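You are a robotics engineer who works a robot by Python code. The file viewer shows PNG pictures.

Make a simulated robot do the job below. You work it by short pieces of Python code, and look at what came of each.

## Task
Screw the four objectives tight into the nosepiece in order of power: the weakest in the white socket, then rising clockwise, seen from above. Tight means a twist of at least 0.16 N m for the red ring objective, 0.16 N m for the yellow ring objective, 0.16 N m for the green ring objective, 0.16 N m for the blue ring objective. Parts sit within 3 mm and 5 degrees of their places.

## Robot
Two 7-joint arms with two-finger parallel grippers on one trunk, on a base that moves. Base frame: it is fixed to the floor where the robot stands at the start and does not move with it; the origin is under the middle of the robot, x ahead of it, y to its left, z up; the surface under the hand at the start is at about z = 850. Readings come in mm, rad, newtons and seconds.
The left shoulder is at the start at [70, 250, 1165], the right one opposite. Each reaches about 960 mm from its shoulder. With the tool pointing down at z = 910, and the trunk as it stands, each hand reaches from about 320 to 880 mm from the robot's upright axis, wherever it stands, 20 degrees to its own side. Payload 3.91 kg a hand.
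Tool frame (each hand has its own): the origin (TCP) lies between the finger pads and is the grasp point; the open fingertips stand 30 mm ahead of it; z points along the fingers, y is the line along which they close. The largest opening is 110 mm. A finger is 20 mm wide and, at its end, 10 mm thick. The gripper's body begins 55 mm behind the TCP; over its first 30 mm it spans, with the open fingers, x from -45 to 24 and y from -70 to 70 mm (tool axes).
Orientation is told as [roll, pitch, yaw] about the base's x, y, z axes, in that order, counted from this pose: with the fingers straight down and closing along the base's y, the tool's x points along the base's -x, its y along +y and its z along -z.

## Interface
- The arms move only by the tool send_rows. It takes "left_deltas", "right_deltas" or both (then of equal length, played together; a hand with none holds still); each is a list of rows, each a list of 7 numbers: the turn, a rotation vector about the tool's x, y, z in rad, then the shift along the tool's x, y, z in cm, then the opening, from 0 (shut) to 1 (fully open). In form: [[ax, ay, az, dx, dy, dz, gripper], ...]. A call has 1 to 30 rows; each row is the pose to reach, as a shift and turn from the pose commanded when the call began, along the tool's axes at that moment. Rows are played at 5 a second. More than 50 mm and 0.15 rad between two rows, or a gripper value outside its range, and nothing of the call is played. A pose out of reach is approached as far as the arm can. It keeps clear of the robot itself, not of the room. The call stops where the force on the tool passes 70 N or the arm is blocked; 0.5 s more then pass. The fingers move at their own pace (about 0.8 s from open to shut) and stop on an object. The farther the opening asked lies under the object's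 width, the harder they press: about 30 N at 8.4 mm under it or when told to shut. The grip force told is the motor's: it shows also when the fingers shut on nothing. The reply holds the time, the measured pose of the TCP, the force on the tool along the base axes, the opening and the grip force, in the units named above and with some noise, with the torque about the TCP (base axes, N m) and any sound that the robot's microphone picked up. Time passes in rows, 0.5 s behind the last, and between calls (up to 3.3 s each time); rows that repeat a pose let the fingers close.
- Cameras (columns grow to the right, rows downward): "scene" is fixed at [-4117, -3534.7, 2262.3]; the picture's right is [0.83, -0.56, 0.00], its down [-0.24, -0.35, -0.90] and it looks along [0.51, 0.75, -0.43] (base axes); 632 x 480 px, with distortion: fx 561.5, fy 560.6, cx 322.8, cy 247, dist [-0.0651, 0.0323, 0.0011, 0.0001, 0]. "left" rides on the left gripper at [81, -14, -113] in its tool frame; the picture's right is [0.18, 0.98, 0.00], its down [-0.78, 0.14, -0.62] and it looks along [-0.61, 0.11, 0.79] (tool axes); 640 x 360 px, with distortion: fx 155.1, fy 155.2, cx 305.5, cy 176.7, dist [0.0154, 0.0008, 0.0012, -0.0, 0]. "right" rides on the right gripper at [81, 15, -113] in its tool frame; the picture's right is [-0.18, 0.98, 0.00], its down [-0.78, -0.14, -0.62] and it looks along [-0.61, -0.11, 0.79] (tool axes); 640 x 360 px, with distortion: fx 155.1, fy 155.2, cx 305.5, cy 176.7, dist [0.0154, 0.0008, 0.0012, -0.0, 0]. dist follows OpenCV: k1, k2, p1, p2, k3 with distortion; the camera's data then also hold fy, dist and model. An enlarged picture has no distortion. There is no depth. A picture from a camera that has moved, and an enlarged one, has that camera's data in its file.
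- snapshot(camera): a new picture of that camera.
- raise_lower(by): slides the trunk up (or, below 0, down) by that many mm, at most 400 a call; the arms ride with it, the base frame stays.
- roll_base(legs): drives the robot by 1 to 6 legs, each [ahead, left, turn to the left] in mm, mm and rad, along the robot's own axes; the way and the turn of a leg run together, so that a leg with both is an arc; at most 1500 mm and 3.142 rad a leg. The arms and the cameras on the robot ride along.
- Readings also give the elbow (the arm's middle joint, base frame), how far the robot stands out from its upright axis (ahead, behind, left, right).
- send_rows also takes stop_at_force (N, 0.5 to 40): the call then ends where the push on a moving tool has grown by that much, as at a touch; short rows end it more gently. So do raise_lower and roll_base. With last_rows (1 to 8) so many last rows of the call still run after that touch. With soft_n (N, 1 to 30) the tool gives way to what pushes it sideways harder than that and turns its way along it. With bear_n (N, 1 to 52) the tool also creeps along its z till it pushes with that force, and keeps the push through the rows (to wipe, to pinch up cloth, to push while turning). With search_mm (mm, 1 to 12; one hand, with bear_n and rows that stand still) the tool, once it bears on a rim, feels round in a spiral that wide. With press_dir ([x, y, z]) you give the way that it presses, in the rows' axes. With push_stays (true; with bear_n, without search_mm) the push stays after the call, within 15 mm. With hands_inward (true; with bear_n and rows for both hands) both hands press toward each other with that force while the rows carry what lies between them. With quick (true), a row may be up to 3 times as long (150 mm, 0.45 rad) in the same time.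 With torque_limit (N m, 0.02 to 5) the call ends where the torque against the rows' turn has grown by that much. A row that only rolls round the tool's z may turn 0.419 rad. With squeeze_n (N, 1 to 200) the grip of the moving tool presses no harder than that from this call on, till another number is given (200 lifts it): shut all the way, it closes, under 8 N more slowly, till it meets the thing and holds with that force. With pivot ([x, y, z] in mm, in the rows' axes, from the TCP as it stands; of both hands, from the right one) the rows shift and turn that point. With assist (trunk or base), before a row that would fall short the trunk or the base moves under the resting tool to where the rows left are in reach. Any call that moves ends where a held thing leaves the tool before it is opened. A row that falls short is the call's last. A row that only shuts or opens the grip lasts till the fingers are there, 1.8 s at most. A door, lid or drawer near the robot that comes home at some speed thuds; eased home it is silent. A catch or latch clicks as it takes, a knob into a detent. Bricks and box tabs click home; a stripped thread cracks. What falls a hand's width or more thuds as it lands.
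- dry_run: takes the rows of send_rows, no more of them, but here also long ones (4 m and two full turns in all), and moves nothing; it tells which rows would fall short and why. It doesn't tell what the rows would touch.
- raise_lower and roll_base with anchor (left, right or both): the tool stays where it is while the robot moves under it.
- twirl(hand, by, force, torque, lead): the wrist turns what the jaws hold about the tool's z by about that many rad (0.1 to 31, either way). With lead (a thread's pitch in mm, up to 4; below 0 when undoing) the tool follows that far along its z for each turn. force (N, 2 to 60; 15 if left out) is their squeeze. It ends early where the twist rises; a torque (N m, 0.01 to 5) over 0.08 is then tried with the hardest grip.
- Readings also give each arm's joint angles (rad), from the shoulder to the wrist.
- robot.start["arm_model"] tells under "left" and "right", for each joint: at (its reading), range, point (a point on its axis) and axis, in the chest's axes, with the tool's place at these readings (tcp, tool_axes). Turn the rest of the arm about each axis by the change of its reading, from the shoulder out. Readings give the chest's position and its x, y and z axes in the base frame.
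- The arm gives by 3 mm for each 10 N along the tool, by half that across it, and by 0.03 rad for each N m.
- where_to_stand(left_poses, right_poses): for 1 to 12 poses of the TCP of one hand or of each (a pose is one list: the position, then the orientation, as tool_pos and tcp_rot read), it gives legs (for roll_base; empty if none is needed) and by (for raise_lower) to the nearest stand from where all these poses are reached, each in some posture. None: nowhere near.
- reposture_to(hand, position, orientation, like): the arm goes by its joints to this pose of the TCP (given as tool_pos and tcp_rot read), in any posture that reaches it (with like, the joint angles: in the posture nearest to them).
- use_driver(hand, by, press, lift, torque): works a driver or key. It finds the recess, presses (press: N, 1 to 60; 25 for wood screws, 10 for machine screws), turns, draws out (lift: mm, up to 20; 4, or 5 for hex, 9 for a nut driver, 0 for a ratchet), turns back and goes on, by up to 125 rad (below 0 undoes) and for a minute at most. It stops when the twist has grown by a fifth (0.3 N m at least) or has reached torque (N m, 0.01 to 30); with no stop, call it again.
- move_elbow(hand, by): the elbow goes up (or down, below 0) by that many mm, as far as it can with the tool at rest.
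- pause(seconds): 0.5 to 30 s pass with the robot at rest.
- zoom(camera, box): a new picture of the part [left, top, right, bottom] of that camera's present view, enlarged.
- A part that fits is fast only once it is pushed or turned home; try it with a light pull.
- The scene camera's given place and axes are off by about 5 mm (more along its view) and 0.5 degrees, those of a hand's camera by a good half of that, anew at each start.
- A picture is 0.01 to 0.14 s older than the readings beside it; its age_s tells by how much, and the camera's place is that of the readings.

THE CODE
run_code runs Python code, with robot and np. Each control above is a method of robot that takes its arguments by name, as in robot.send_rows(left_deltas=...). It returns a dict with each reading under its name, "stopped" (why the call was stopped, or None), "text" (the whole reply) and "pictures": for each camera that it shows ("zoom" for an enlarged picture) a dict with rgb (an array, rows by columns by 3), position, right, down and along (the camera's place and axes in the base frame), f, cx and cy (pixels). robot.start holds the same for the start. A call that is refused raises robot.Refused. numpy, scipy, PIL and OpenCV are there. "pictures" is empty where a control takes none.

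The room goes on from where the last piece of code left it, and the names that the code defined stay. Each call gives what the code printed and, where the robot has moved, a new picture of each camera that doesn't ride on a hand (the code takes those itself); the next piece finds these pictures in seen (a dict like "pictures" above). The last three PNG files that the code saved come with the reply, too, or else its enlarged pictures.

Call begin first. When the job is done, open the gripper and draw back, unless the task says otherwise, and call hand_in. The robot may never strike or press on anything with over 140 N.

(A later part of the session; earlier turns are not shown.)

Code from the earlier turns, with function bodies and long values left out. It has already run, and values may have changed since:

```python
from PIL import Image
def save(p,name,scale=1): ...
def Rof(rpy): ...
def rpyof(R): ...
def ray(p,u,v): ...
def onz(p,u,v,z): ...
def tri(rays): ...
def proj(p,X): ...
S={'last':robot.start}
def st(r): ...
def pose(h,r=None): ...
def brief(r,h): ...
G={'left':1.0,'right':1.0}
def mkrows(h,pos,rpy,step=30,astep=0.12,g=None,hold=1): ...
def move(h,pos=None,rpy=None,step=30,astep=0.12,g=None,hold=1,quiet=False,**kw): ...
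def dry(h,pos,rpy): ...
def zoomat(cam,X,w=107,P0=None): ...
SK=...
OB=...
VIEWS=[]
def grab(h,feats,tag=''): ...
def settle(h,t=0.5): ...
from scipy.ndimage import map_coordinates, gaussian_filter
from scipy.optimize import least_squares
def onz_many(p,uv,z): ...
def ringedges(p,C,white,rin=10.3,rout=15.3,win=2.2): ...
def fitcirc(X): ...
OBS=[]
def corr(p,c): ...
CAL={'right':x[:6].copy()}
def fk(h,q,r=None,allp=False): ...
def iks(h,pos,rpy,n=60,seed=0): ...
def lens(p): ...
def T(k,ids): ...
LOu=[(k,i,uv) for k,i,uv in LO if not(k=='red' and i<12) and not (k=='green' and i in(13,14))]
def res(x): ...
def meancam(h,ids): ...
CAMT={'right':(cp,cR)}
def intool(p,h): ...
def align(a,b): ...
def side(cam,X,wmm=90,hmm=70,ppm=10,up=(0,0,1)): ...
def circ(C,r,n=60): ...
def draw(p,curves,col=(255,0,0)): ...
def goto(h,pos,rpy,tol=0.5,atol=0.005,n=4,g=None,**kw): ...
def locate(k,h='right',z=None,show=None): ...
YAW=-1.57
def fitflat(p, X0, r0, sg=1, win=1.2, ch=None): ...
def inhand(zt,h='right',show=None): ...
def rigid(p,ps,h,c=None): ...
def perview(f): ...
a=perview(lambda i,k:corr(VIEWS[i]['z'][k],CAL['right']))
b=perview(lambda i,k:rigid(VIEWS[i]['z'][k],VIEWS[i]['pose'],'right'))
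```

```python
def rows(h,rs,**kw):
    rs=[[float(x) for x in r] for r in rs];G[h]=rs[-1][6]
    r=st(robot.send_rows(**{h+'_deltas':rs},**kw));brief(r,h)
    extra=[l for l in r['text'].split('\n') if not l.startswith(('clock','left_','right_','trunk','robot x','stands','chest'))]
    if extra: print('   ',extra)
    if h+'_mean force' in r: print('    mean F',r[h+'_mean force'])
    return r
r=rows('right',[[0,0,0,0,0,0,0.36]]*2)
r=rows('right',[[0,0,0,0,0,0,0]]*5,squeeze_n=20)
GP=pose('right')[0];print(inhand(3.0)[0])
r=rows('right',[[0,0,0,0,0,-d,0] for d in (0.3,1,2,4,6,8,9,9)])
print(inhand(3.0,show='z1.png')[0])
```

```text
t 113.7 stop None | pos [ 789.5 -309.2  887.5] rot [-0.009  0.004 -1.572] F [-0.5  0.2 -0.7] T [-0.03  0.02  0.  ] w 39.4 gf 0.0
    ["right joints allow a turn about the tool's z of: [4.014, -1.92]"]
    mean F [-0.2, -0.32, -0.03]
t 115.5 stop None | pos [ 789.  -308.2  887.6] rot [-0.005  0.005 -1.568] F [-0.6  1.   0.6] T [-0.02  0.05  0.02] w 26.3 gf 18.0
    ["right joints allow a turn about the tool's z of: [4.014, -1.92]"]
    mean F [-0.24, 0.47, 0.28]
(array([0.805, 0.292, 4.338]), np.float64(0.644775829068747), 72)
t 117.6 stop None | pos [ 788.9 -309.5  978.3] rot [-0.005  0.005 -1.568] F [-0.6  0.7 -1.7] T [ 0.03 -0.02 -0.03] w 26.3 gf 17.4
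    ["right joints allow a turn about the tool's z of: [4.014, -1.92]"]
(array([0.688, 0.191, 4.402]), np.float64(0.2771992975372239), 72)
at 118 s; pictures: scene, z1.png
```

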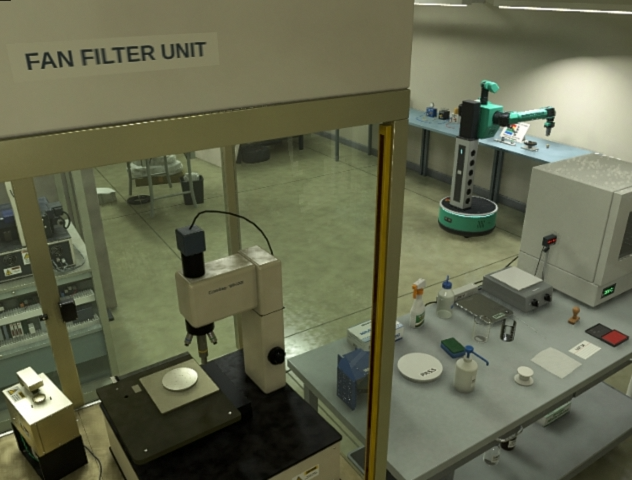

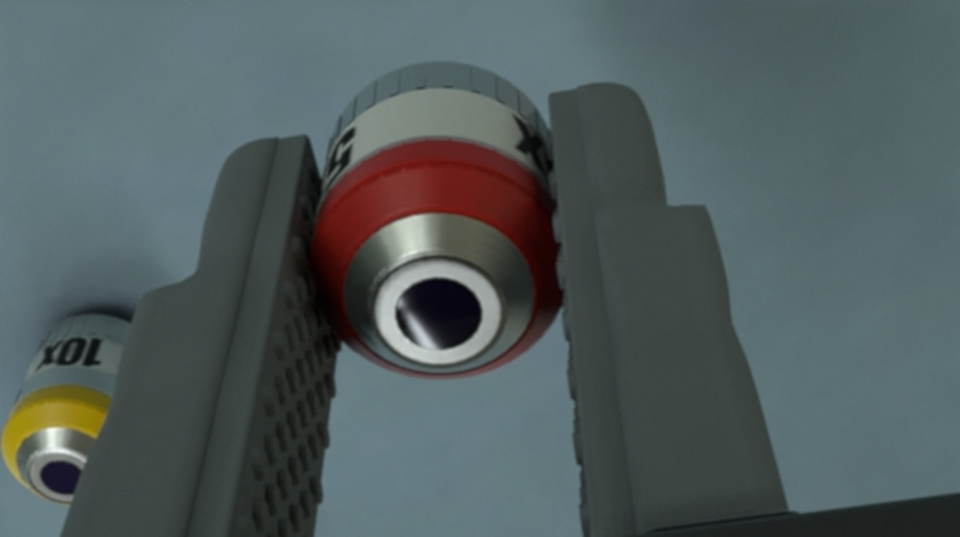

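```python
move('right',[600,-300,1000],[0,0,YAW],hold=0)
move('right',[491.1,-289.2,990],[0,0,YAW],hold=2)
goto('right',[491.1,-289.2,968],[0,0,YAW],step=10,tol=.7)
settle('right')
def calL():
    # rotate the left camera so that the visible socket rings match
    pass
v=side('left',SK['W']+[0,0,15],80,70,12);save(v,'z1.png')
z=zoomat('right',SK['W']+[20,-20,0],200);save(z,'z2.png',2)
```

```text
t 119.4 stop None | pos [ 601.1 -299.8  998.1] rot [-0.001 -0.004 -1.568] F [ 0.4  0.4 -0.9] T [-0.01 -0.02 -0.01] w 26.3 gf 18.0
t 120.8 stop None | pos [ 490.7 -287.6  991.1] rot [-0.003 -0.004 -1.568] F [ 0.2 -0.1 -1.2] T [-0.02  0.   -0.01] w 26.3 gf 17.9
t 124.9 stop None | pos [ 492.7 -289.5  968.6] rot [ 0.003  0.    -1.571] F [-0.1 -0.3 -0.7] T [-0.01  0.01  0.  ] w 26.3 gf 17.4
at 125 s; pictures: scene, z1.png, z2.png
```

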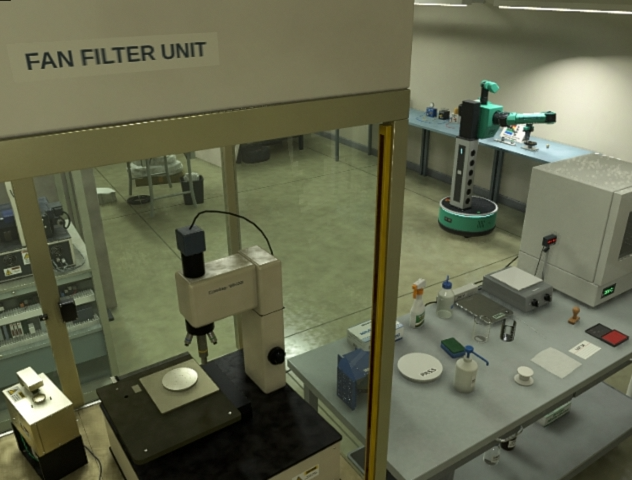

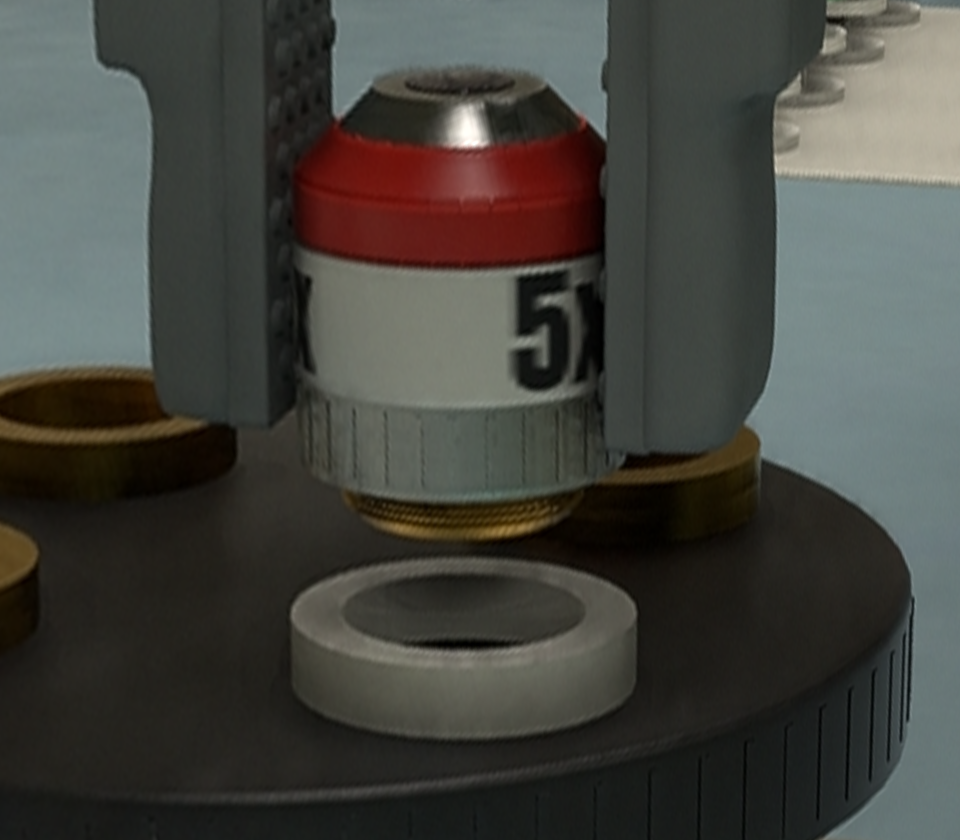

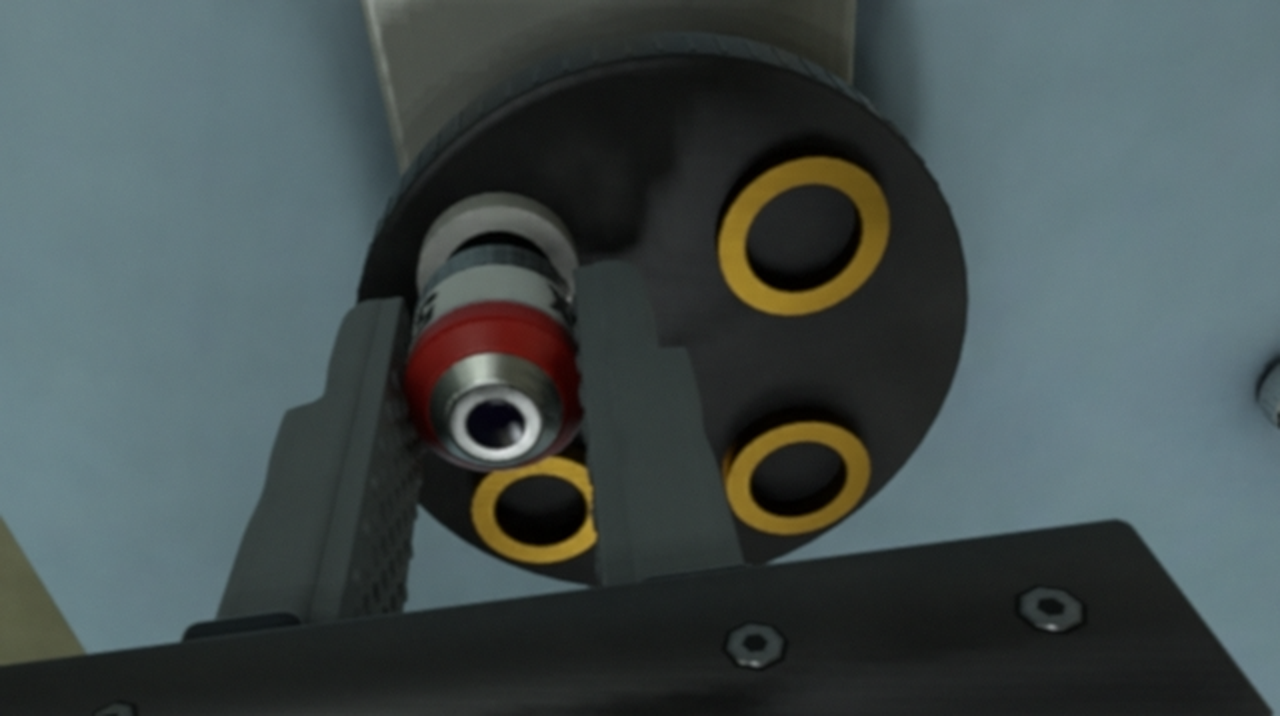

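```python
def whereami(vis,h='right'):
    ps=pose(h);E=[]
    P0=robot.snapshot(camera=h)['pictures'][h]
    for k in vis:
        zz=zoomat(h,SK[k],107,P0);p=rigid(zz,ps,h);e,c=ringedges(p,SK[k]+[0,0,.7],k=='W',rin=10.13,rout=14.55,win=1.6)
        for n in e:
            if e[n] is not None: E.append((k,n,p,e[n]))
    def f(t):
        o=[]
        for k,n,p,uv in E:
            X=onz_many(p,uv,SK[k][2]+.7-t[2])+t
            o.append(np.hypot(X[:,0]-SK[k][0],X[:,1]-SK[k][1])-(10.133 if n=='in' else 14.553))
        return np.concatenate(o+[[t[2]*.3]])
    s=least_squares(f,np.zeros(3),loss='soft_l1',f_scale=.1)
    return ps[0]+s.x,s.x,np.median(np.abs(s.fun))
print(pose('right')[0],whereami(['FL','FR']),whereami(['FL','FR','NR']),SK['W'])
print(inhand(3.0)[0])
```

```text
[ 492.6 -289.5  968.6] (array([ 491.11 , -289.548,  968.78 ]), array([-1.49 , -0.048,  0.18 ]), np.float64(0.05541901486959411)) (array([ 491.079, -289.485,  968.88 ]), array([-1.521,  0.015,  0.28 ]), np.float64(0.06369149917861616)) [ 491.104 -288.607  921.186]
(array([0.678, 0.18 , 4.41 ]), np.float64(0.2288521358282272), 72)
at 125 s; pictures: 323_zoom.png, 324_zoom.png, 326_zoom.png
```

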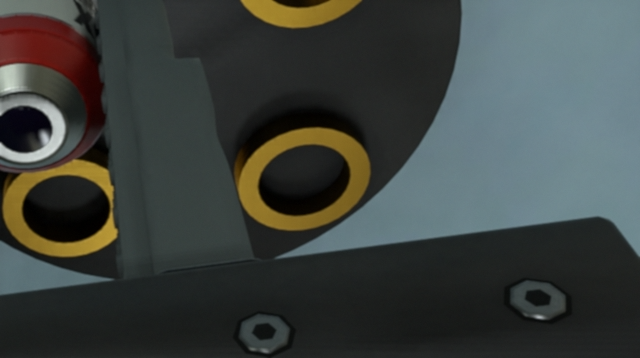

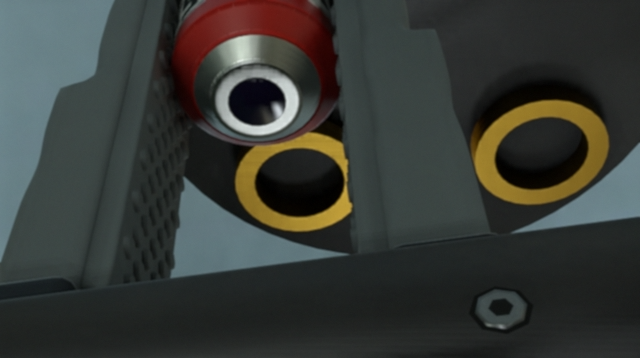

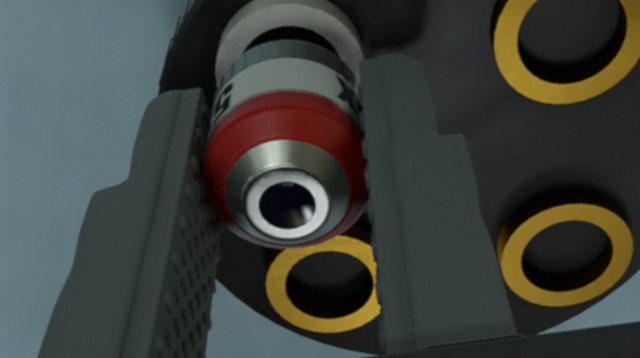

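```python
r=rows('right',[[0,0,0,0,0,d/10,0] for d in np.arange(1,14.1,0.7)],stop_at_force=3)
r=settle('right',1);brief(r,'right');print(r['right_mean force'])
print(whereami(['FL','FR']))
v=side('left',SK['W']+[0,0,15],80,70,12);save(v,'z1.png')
```

```text
t 129.0 stop stopped in row 15 (right hand): the force on the tool changed by as much as was asked; the commanded pose now lies on the row's line, as far along as the tool got | pos [ 491.3 -290.1  959.5] rot [-0.003  0.    -1.569] F [-2.5 -0.8 -2.5] T [-0.01  0.01  0.01] w 26.3 gf 17.3
    ["right joints allow a turn about the tool's z of: [3.316, -2.443]", "stopped in row 15 (right hand): the force on the tool changed by as much as was asked; the commanded pose now lies on the row's line, as far along as the tool got"]
t 130.0 stop None | pos [ 491.3 -290.1  959.5] rot [-0.003  0.    -1.569] F [-2.8 -0.3 -2.6] T [0.02 0.04 0.01] w 26.3 gf 17.5
[-2.94, -1.17, -2.45]
(array([ 491.077, -290.12 ,  958.561]), array([-0.223, -0.02 , -0.939]), np.float64(0.04121386153621298))
at 130 s; pictures: scene, z1.png
```

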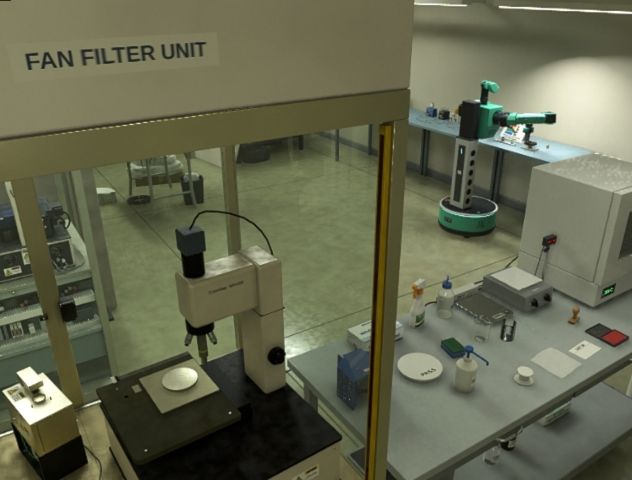

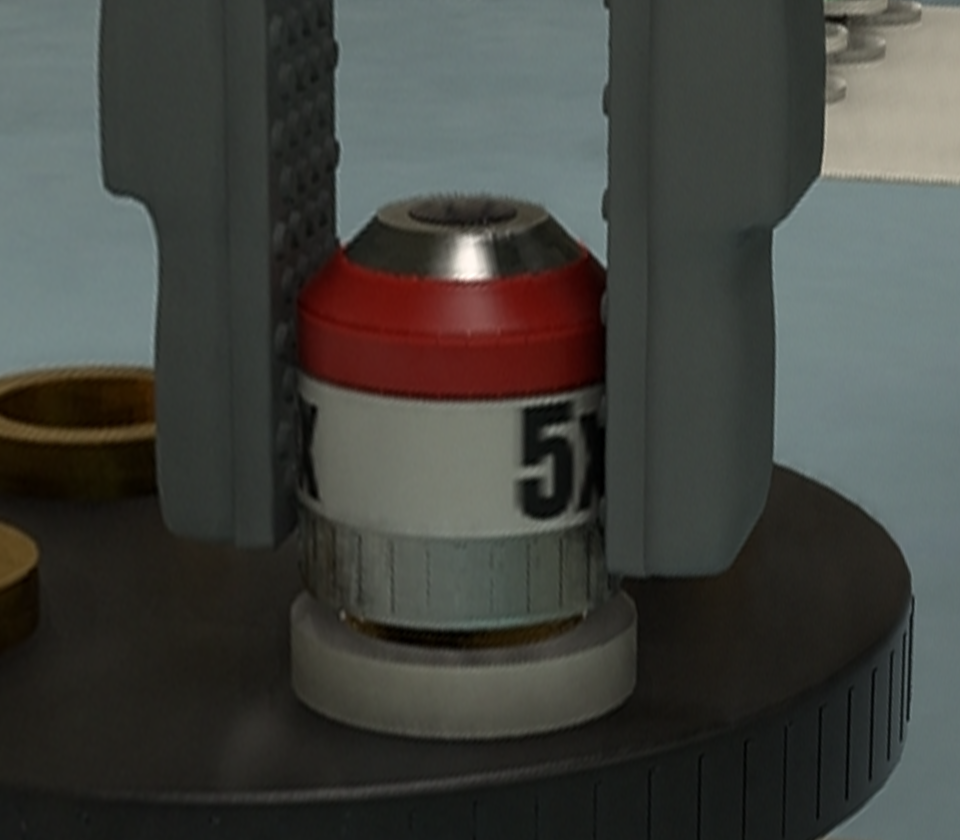

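```python
def shift(h,d,n=3,g=None,**kw):
    p,R=pose(h);t=R.T@np.array(d,float)/10
    return rows(h,[[0,0,0,*t,G[h] if g is None else g]]*n,**kw)
r=shift('right',[-0.4,-0.1,-0.4],4)
V0=side('left',SK['W']+[0,0,15],80,70,12)
def turn(h,ang,pitch=0.0,step=0.15,hold=3,**kw):
    n=int(np.ceil(abs(ang)/step))
    rs=[[0,0,ang*i/n,0,0,pitch*ang*i/n/2/np.pi/10,G[h]] for i in range(1,n+1)]
    return rows(h,rs+[rs[-1]]*hold,**kw)
r=turn('right',1.5,0.7,torque_limit=0.1)
V1=side('left',SK['W']+[0,0,15],80,70,12)
Image.fromarray(np.hstack([V0['rgb'][:,150:800],V1['rgb'][:,150:800]])).save('m.png')
```

```text
t 130.8 stop None | pos [ 491.3 -290.1  959.5] rot [-0.003  0.    -1.569] F [-2.6 -1.2 -2.3] T [-0.01  0.03  0.01] w 26.3 gf 17.0
    ["right joints allow a turn about the tool's z of: [3.316, -2.443]"]
    mean F [-2.36, -1.23, -2.3]
t 133.5 stop None | pos [ 489.6 -288.1  957.8] rot [-0.002 -0.003 -3.071] F [-6.1  4.3 -2.4] T [0.08 0.13 0.  ] w 26.3 gf 17.0
    ["right joints allow a turn about the tool's z of: [1.92, -4.014]"]
    mean F [-5.26, 4.68, -3.19]
at 134 s; pictures: scene, m.png
```

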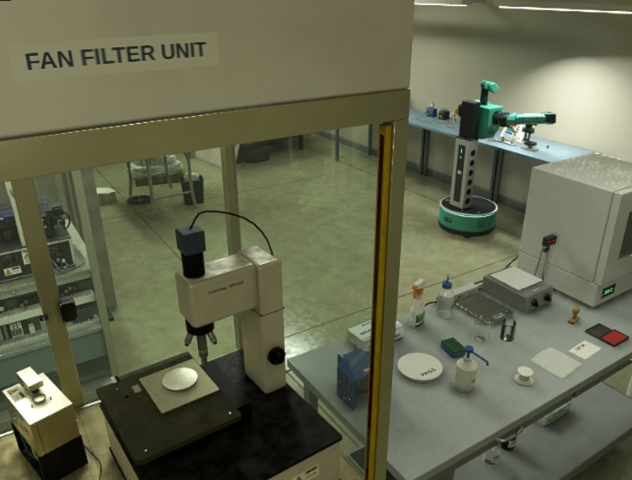

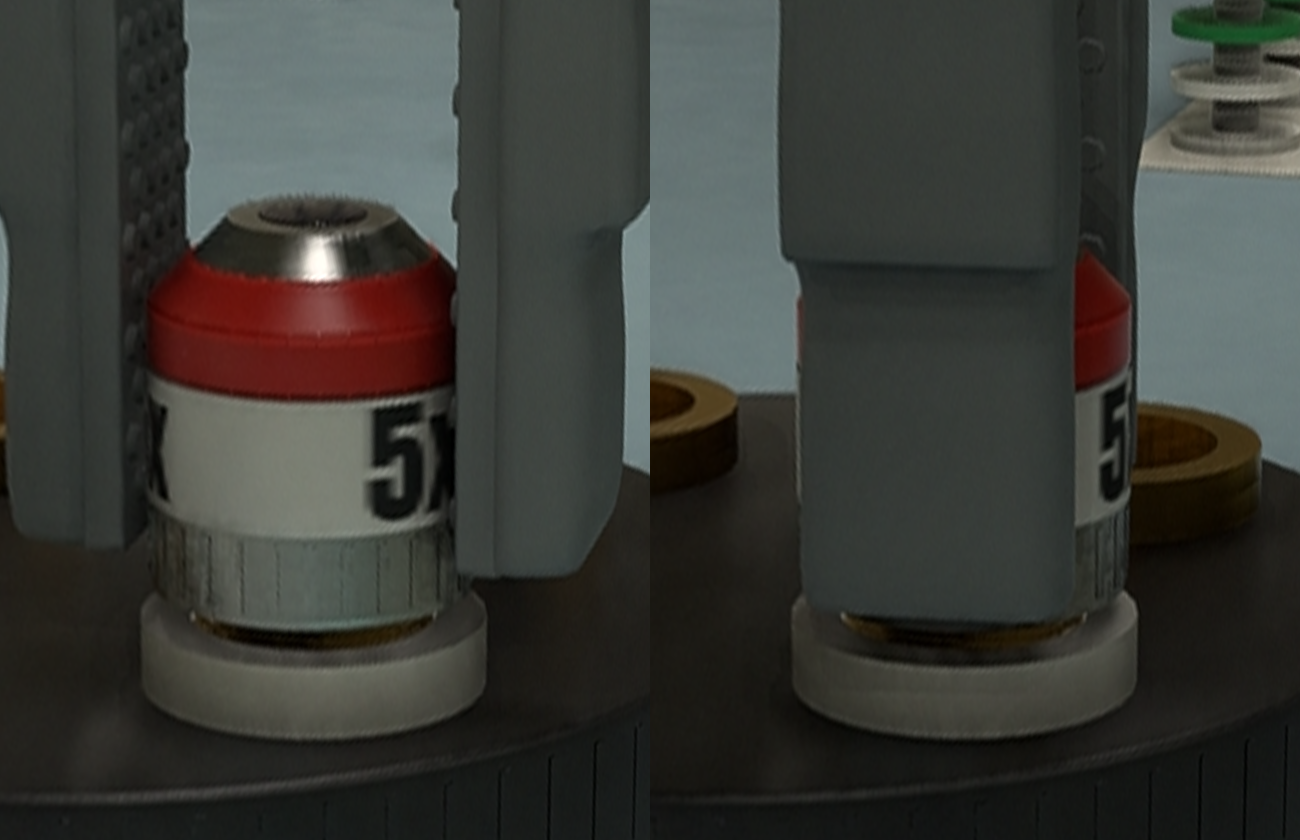

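```python
r=shift('right',[-0.2,1.4,0],4)
r=rows('right',[[0,0,0,0,0,0,0.36]]*4)
r=turn('right',-1.5)
print(whereami(['FL','FR']),inhand(3.2)[0])
V1=side('left',SK['W']+[0,0,15],80,70,12)
Image.fromarray(np.hstack([V0['rgb'][:,150:800],V1['rgb'][:,150:800]])).save('m.png')
```

```text
t 134.4 stop None | pos [ 489.6 -288.1  957.8] rot [ 0.    -0.003 -3.071] F [-4.4  0.8  0.5] T [0.09 0.12 0.  ] w 26.3 gf 17.7
    ["right joints allow a turn about the tool's z of: [1.92, -4.014]"]
    mean F [-4.78, 0.81, 0.62]
t 136.4 stop None | pos [ 489.8 -288.6  957.8] rot [-0.002 -0.004 -3.071] F [ 0.3  0.1 -1.1] T [-0.02  0.03 -0.03] w 40.1 gf 0.1
    ["right joints allow a turn about the tool's z of: [1.92, -4.014]"]
    mean F [-0.66, 0.25, 0.02]
t 139.1 stop None | pos [ 490.3 -287.7  957.4] rot [ 0.001 -0.004 -1.576] F [0.3 1.1 0.6] T [-0.03 -0.02 -0.04] w 40.1 gf 0.0
    ["right joints allow a turn about the tool's z of: [3.316, -2.443]"]
    mean F [-0.38, 0.15, 0.01]
(array([ 491.167, -288.548,  956.95 ]), array([ 0.867, -0.848, -0.45 ]), np.float64(0.03775197068954661)) (array([-1.303, -0.212,  4.427]), np.float64(0.22532069189925785), 72)
at 139 s; pictures: scene, m.png
```

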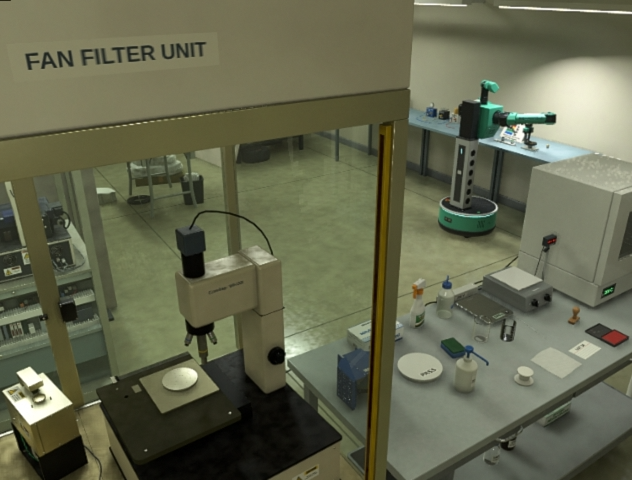

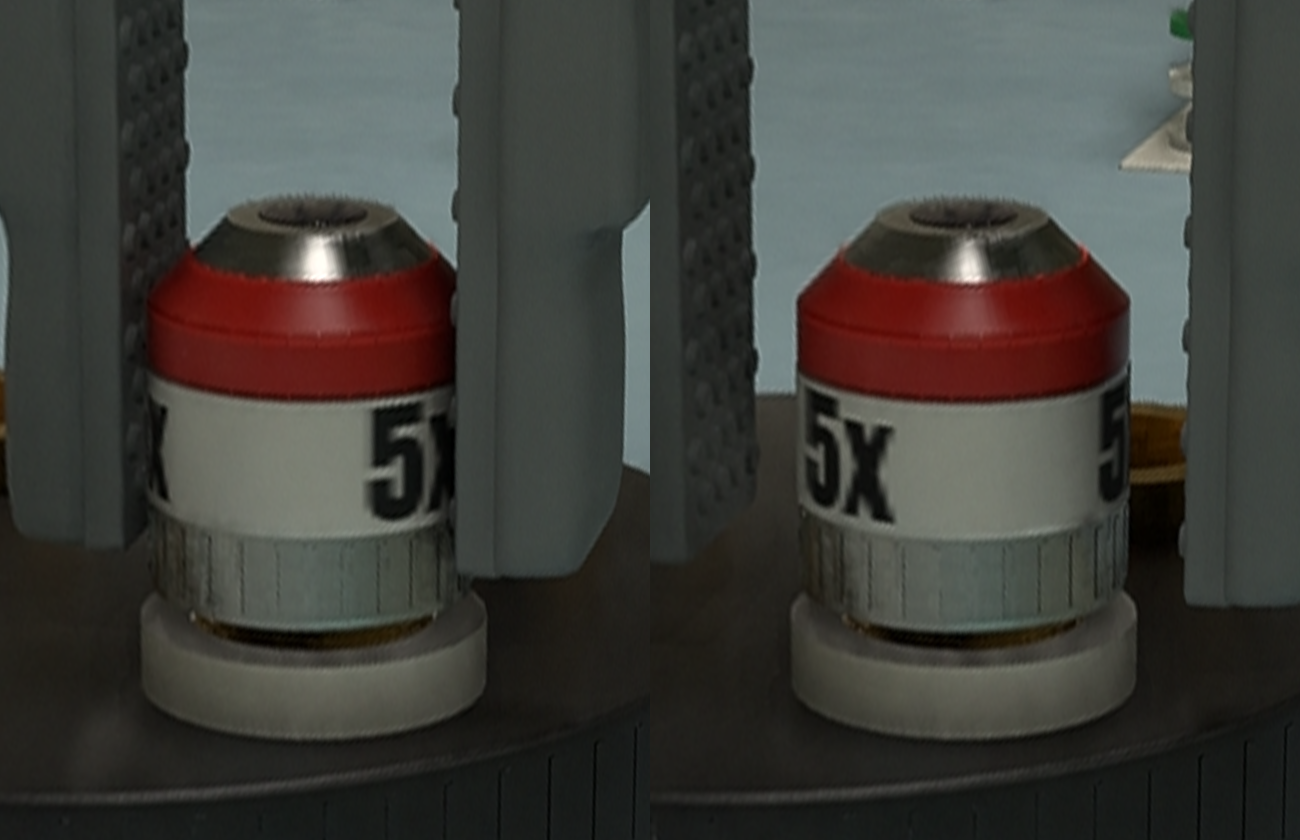

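```python
def twirl(h,**kw):
    r=st(robot.twirl(hand=h,**kw));brief(r,h)
    print('   ',[l for l in r['text'].split('\n') if not l.startswith(('clock','left_','right_','trunk','robot x','stands','chest'))])
    G[h]=r[h+'_grip_width']/110
    return r
r=twirl('right',by=12.57,force=15,lead=0.7)
V2=side('left',SK['W']+[0,0,15],80,70,12)
Image.fromarray(np.hstack([V1['rgb'][:,150:800],V2['rgb'][:,150:800]])).save('m.png')
```

```text
t 184.3 stop None | pos [ 490.  -288.3  955.1] rot [ 0.002 -0.001 -1.589] F [ 1.1 -0.1 -0.2] T [ 0.02  0.   -0.01] w 40.8 gf 0.1
    ['fingers rolled: 12.566', 'strokes: 6']
at 184 s; pictures: scene, m.png
```

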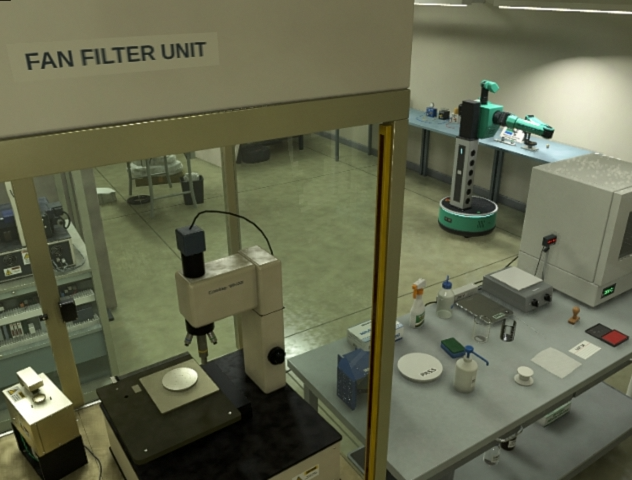

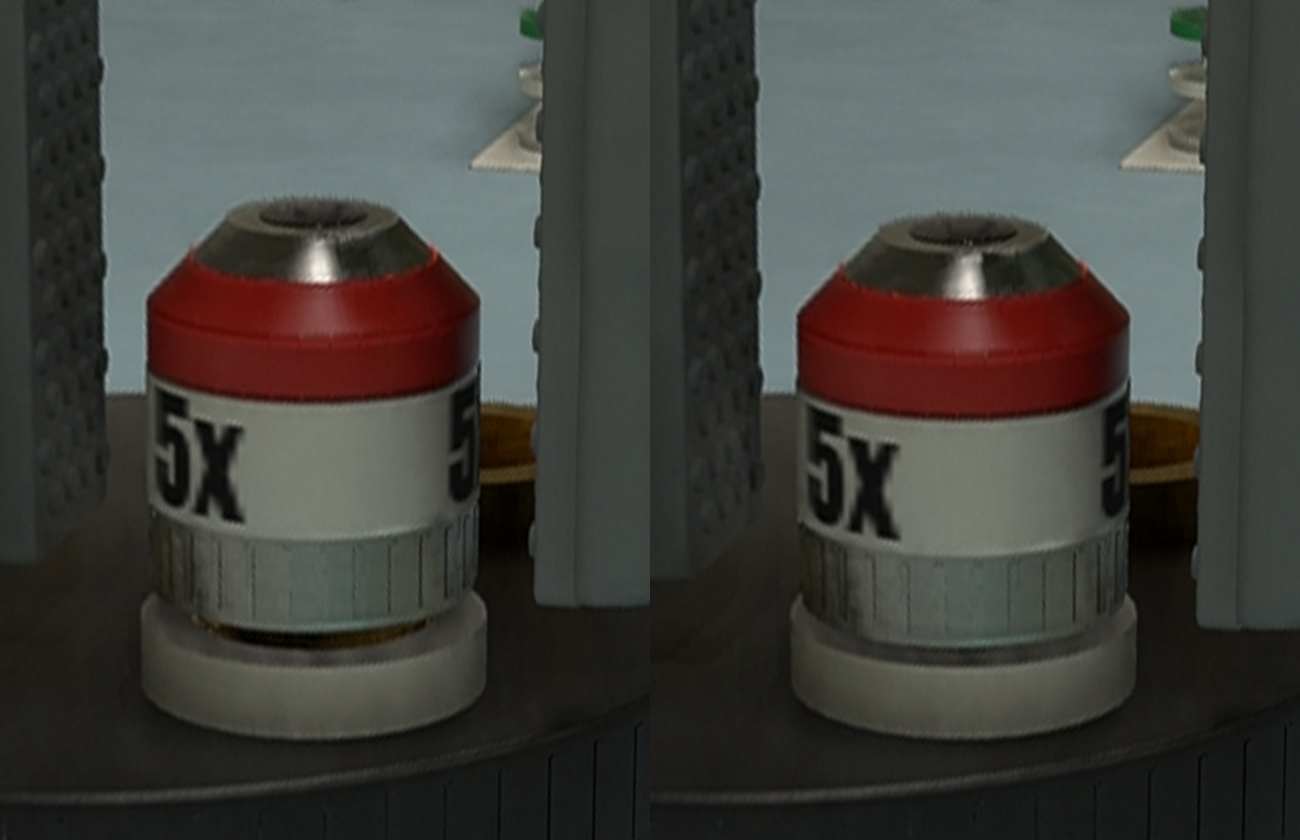

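```python
print(S['last']['text'])
r=robot.zoom(camera='scene',box=[480,90,590,170]); save(r['pictures']['zoom'],'z1.png',1.5)
```

```text
clock: 184.3
left_tool_pos: [546.1, -49.5, 989.5]
left_tcp_rot: [0.031, -0.718, -0.5]
left_wrist_force: [-0.1, -0.1, -0.6]
left_mean force: [-0.01, 0.05, -0.18]
left_ft_torque: [-0.06, 0.02, 0.0]
left_grip_width: 109.8
left_gripper_force: 0.2
left_joint angles: [1.635, 0.309, -1.742, 2.257, -2.351, 1.401, -1.562]
left_elbow: [544.6, 354.9, 1192.0]
right_tool_pos: [490.0, -288.3, 955.1]
right_tcp_rot: [0.002, -0.001, -1.589]
right_wrist_force: [1.1, -0.1, -0.2]
right_mean force: [-0.02, 0.27, -0.02]
right_ft_torque: [0.02, 0.0, -0.01]
right_grip_width: 40.8
right_gripper_force: 0.1
right_joint angles: [1.105, 1.178, -1.126, 2.365, -1.691, 1.7, -0.412]
right_elbow: [317.1, -613.6, 1101.4]
trunk travel left (down, up): [-606.0, 334.0]
robot x, y, heading: [91.0, -2.5, 0.007]
stands out: [528.0, 290.0, 426.0, 689.0]
chest position: [91.3, -2.6, 1170.1]
chest axes: [[1.0, 0.0022, -0.0033], [-0.0022, 1.0, 0.0012], [0.0033, -0.0012, 1.0]]
fingers rolled: 12.566
strokes: 6
at 184 s; pictures: z1.png
```

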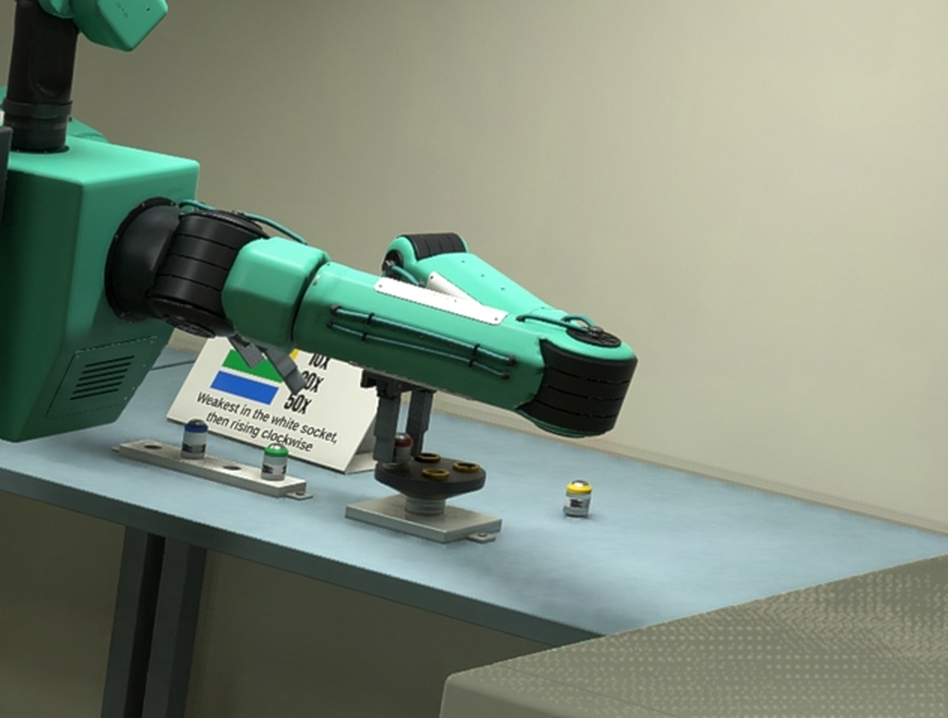

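```python
r=twirl('right',by=15,force=15,lead=0.706)
print(r['right_elbow'])
V3=side('left',SK['W']+[0,0,15],80,70,12)
Image.fromarray(np.hstack([V2['rgb'][:,150:800],V3['rgb'][:,150:800]])).save('m.png')
```

```text
t 234.8 stop it turns too hard, or the strokes slip, at about 0.43 N m | pos [ 490.6 -289.5  953.9] rot [ 0.002  0.004 -1.501] F [ 0.4  0.4 -0.2] T [-0.02  0.01 -0.01] w 40.9 gf 0.1
    ['fingers rolled: 11.414', 'strokes: 7', 'stopped: it turns too hard, or the strokes slip, at about 0.43 N m']
[313.2, -604.8, 1060.7]
at 235 s; pictures: scene, m.png
```

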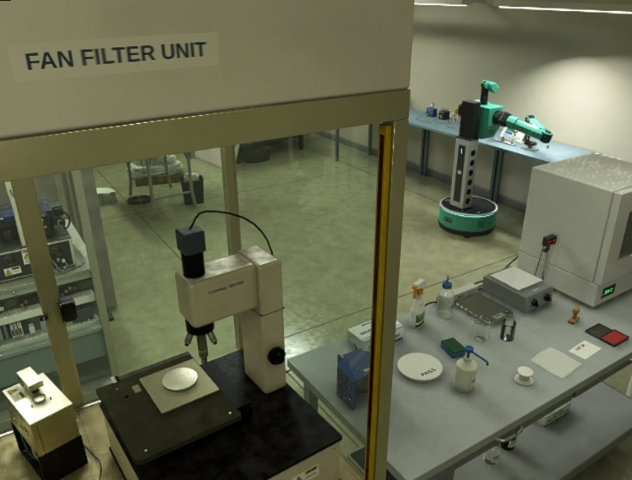

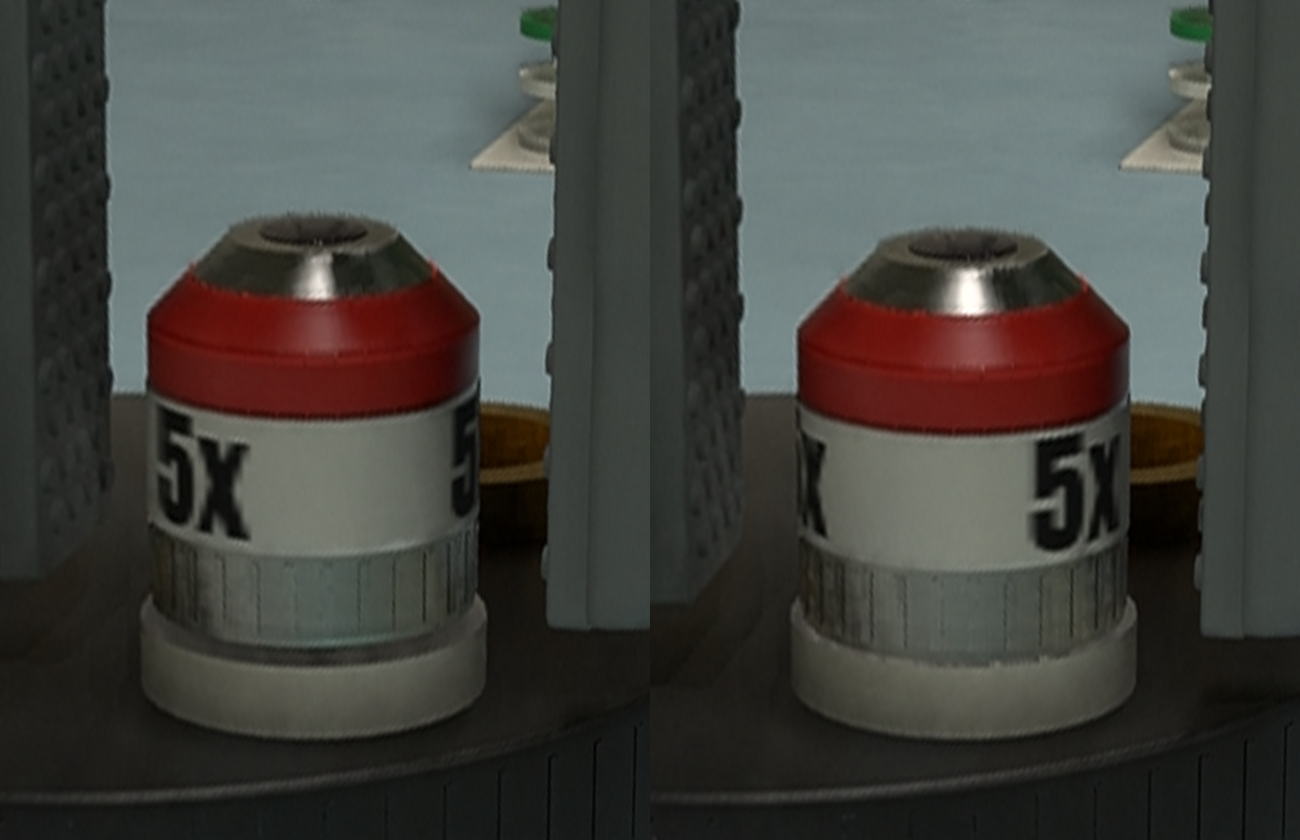

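```python
def meanT(h,n=6):
    T=[];F=[]
    for i in range(n):
        r=settle(h);T.append(r[h+'_ft_torque']);F.append(r[h+'_wrist_force'])
    return np.mean(T,0),np.mean(F,0)
print('open',meanT('right',4))
r=rows('right',[[0,0,0,0,0,0,0]]*5,squeeze_n=20)
print('gripped',meanT('right',4))
r=turn('right',0.08,step=0.003,hold=2,torque_limit=0.17)
print('loaded',meanT('right',6))
V4=side('left',SK['W']+[0,0,15],80,70,12)
Image.fromarray(np.hstack([V3['rgb'][:,150:800],V4['rgb'][:,150:800]])).save('m.png')
```

```text
open (array([-0.01 , -0.007, -0.018]), array([0.375, 0.075, 0.2  ]))
t 238.8 stop None | pos [ 491.7 -287.8  954.1] rot [ 0.     0.007 -1.499] F [-0.2  2.5  0.3] T [-0.04 -0.08  0.  ] w 25.9 gf 18.1
    ["right joints allow a turn about the tool's z of: [3.491, -2.443]"]
    mean F [-0.36, 1.15, -0.01]
gripped (array([-0.01 , -0.015,  0.003]), array([-0.85,  2.3 ,  0.3 ]))
t 244.0 stop stopped in row 10 (right hand): the torque grew by the amount asked; the commanded pose is now the measured one | pos [ 491.7 -288.1  954.1] rot [-0.003  0.01  -1.523] F [-2.3  2.3  0.2] T [-0.03 -0.03  0.01] w 26.2 gf 17.8
    ["right joints allow a turn about the tool's z of: [3.491, -2.443]", 'stopped in row 10 (right hand): the torque grew by the amount asked; the commanded pose is now the measured one']
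loaded (array([-0.017, -0.035, -0.002]), array([-1.533,  1.067, -0.1  ]))
at 247 s; pictures: scene, m.png
```

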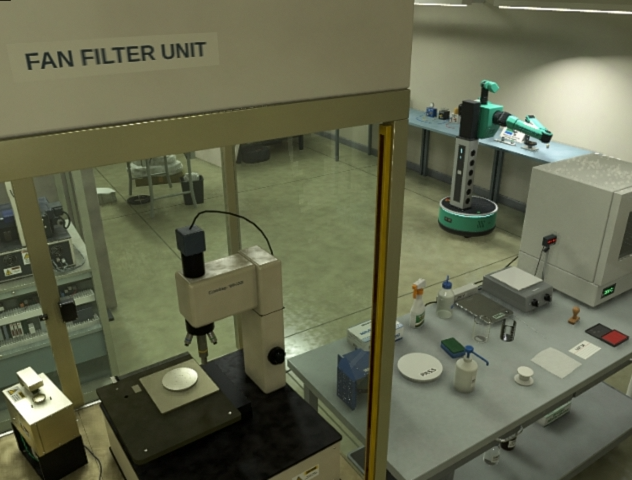

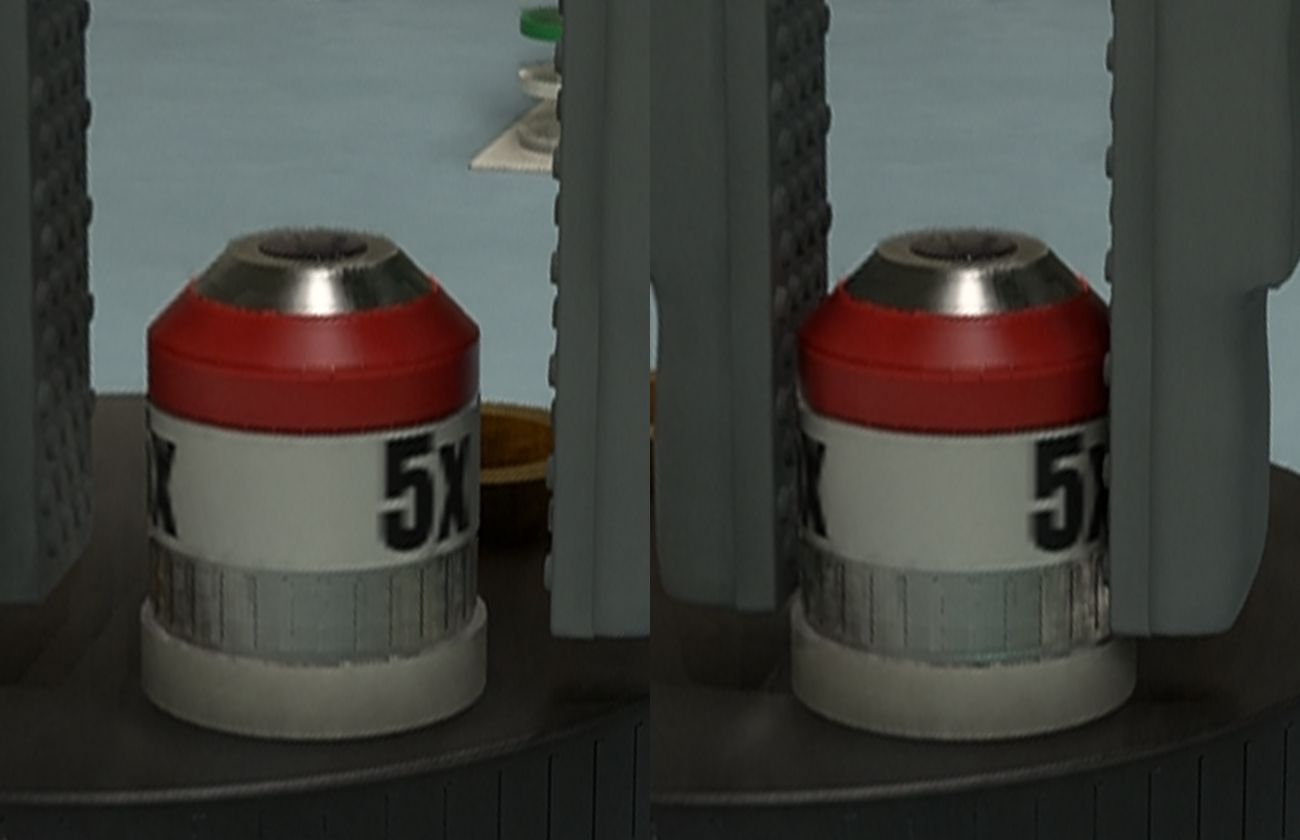

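```python
def load(h,target=0.21,inc=0.008,maxn=14):
    tot=0
    for i in range(maxn):
        r=st(robot.send_rows(**{h+'_deltas':[[0,0,inc,0,0,0,0]]*2}));tot+=inc
        T,F=meanT(h,2);T=(2*T+np.array(r[h+'_ft_torque']))/3
        snd=[l for l in r['text'].split('\n') if 'sound' in l.lower() or 'crack' in l.lower() or 'heard' in l.lower()]
        print(round(tot,3),'yaw',r[h+'_tcp_rot'][2],'Tz',round(T[2],3),'F',F,snd)
        if T[2]>target or snd: break
    return tot
tot=load('right')
V5=side('left',SK['W']+[0,0,15],80,70,12)
Image.fromarray(np.hstack([V3['rgb'][:,150:800],V5['rgb'][:,150:800]])).save('m.png')
```

```text
0.008 yaw -1.523 Tz -0.003 F [-1.25  1.1  -0.1 ] []
0.016 yaw -1.53 Tz 0.15 F [-0.95  1.4   0.35] []
0.024 yaw -1.544 Tz 0.12 F [-0.7   0.45  0.35] []
0.032 yaw -1.548 Tz 0.097 F [-2.65 -1.5   0.25] []
0.04 yaw -1.556 Tz 0.133 F [-2.85 -1.6  -0.3 ] []
0.048 yaw -1.562 Tz 0.113 F [-1.    1.1  -0.05] []
0.056 yaw -1.568 Tz 0.127 F [-1.15  1.6  -0.1 ] []
0.064 yaw -1.581 Tz 0.143 F [-1.05  1.3   2.6 ] []
0.072 yaw -1.583 Tz 0.12 F [-0.6   1.55 -0.4 ] []
0.08 yaw -1.599 Tz 0.12 F [ 0.4  -3.15 -0.15] []
0.088 yaw -1.602 Tz 0.143 F [ 0.35 -4.15 -0.15] []
0.096 yaw -1.611 Tz 0.163 F [ 0.2  -3.5  -0.25] []
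0.104 yaw -1.617 Tz 0.183 F [-1.6  -2.45 -0.05] []
0.112 yaw -1.627 Tz 0.183 F [ 0.05 -3.6   0.4 ] []
at 268 s; pictures: scene, m.png
```

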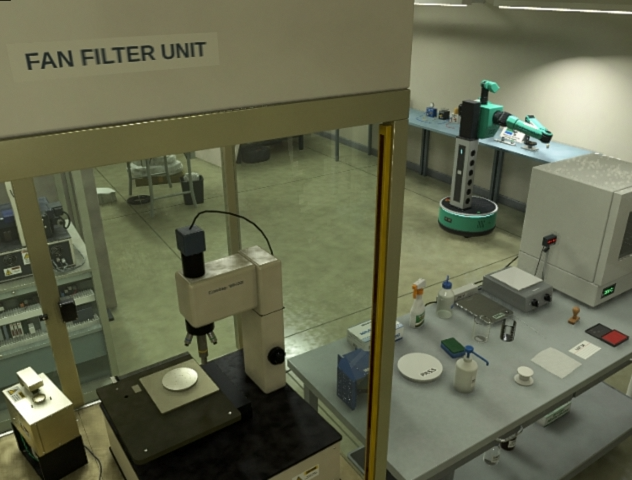

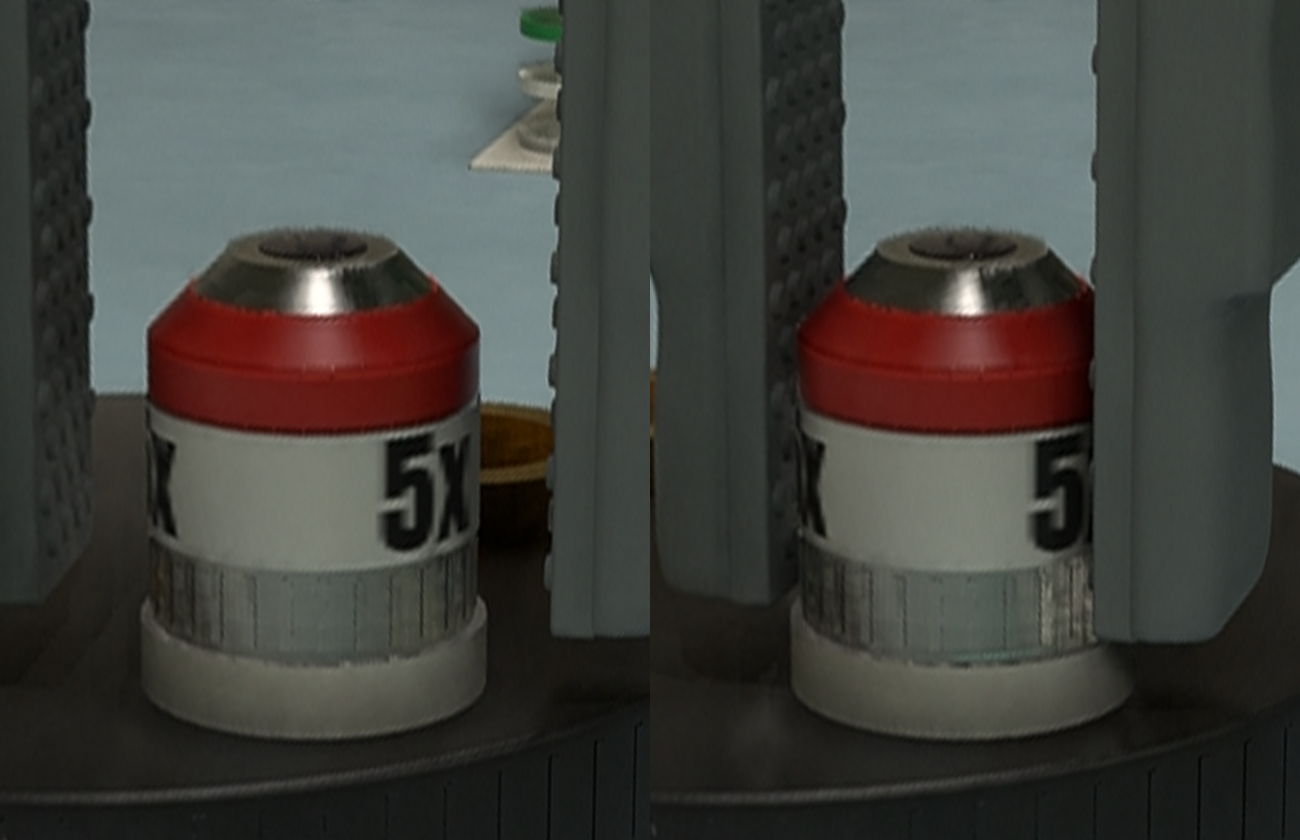

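```python
r=rows('right',[[0,0,0,0,0,0,0.36]]*4)
r=turn('right',-0.12)
r=rows('right',[[0,0,0,0,0,0,0]]*6,squeeze_n=45)
print('gripped',meanT('right',4))
tot=load('right',0.22,0.006,10)
V5=side('left',SK['W']+[0,0,15],80,70,12)
Image.fromarray(np.hstack([V3['rgb'][:,150:800],V5['rgb'][:,150:800]])).save('m.png')
```

```text
t 269.6 stop None | pos [ 491.6 -287.5  955.9] rot [-0.004  0.004 -1.636] F [ 0.1 -0.3  0.8] T [-0.02 -0.01 -0.02] w 40.0 gf 0.1
    ["right joints allow a turn about the tool's z of: [3.316, -2.618]"]
    mean F [0.17, -0.58, -0.18]
t 270.5 stop None | pos [ 491.7 -287.7  952.9] rot [-0.005  0.008 -1.514] F [-0.5 -0.9 -0.6] T [ 0.03  0.01 -0.01] w 40.0 gf 0.1
    ["right joints allow a turn about the tool's z of: [3.491, -2.443]"]
    mean F [0.07, -0.12, 0.22]
t 272.1 stop None | pos [ 491.5 -287.8  952.9] rot [-0.005  0.008 -1.514] F [-1.5  1.3  0.1] T [0.   0.05 0.01] w 25.8 gf 29.4
    ["right joints allow a turn about the tool's z of: [3.491, -2.443]"]
    mean F [-1.08, 0.8, 0.08]
gripped (array([ 0.   , -0.003, -0.018]), array([-1.2 ,  0.9 ,  0.05]))
0.006 yaw -1.516 Tz 0.193 F [-3.05 -1.6  -0.2 ] []
0.012 yaw -1.516 Tz 0.203 F [-2.95 -1.4  -0.15] []
0.018 yaw -1.522 Tz 0.28 F [-3.4  -1.8   0.05] []
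at 279 s; pictures: scene, m.png
```

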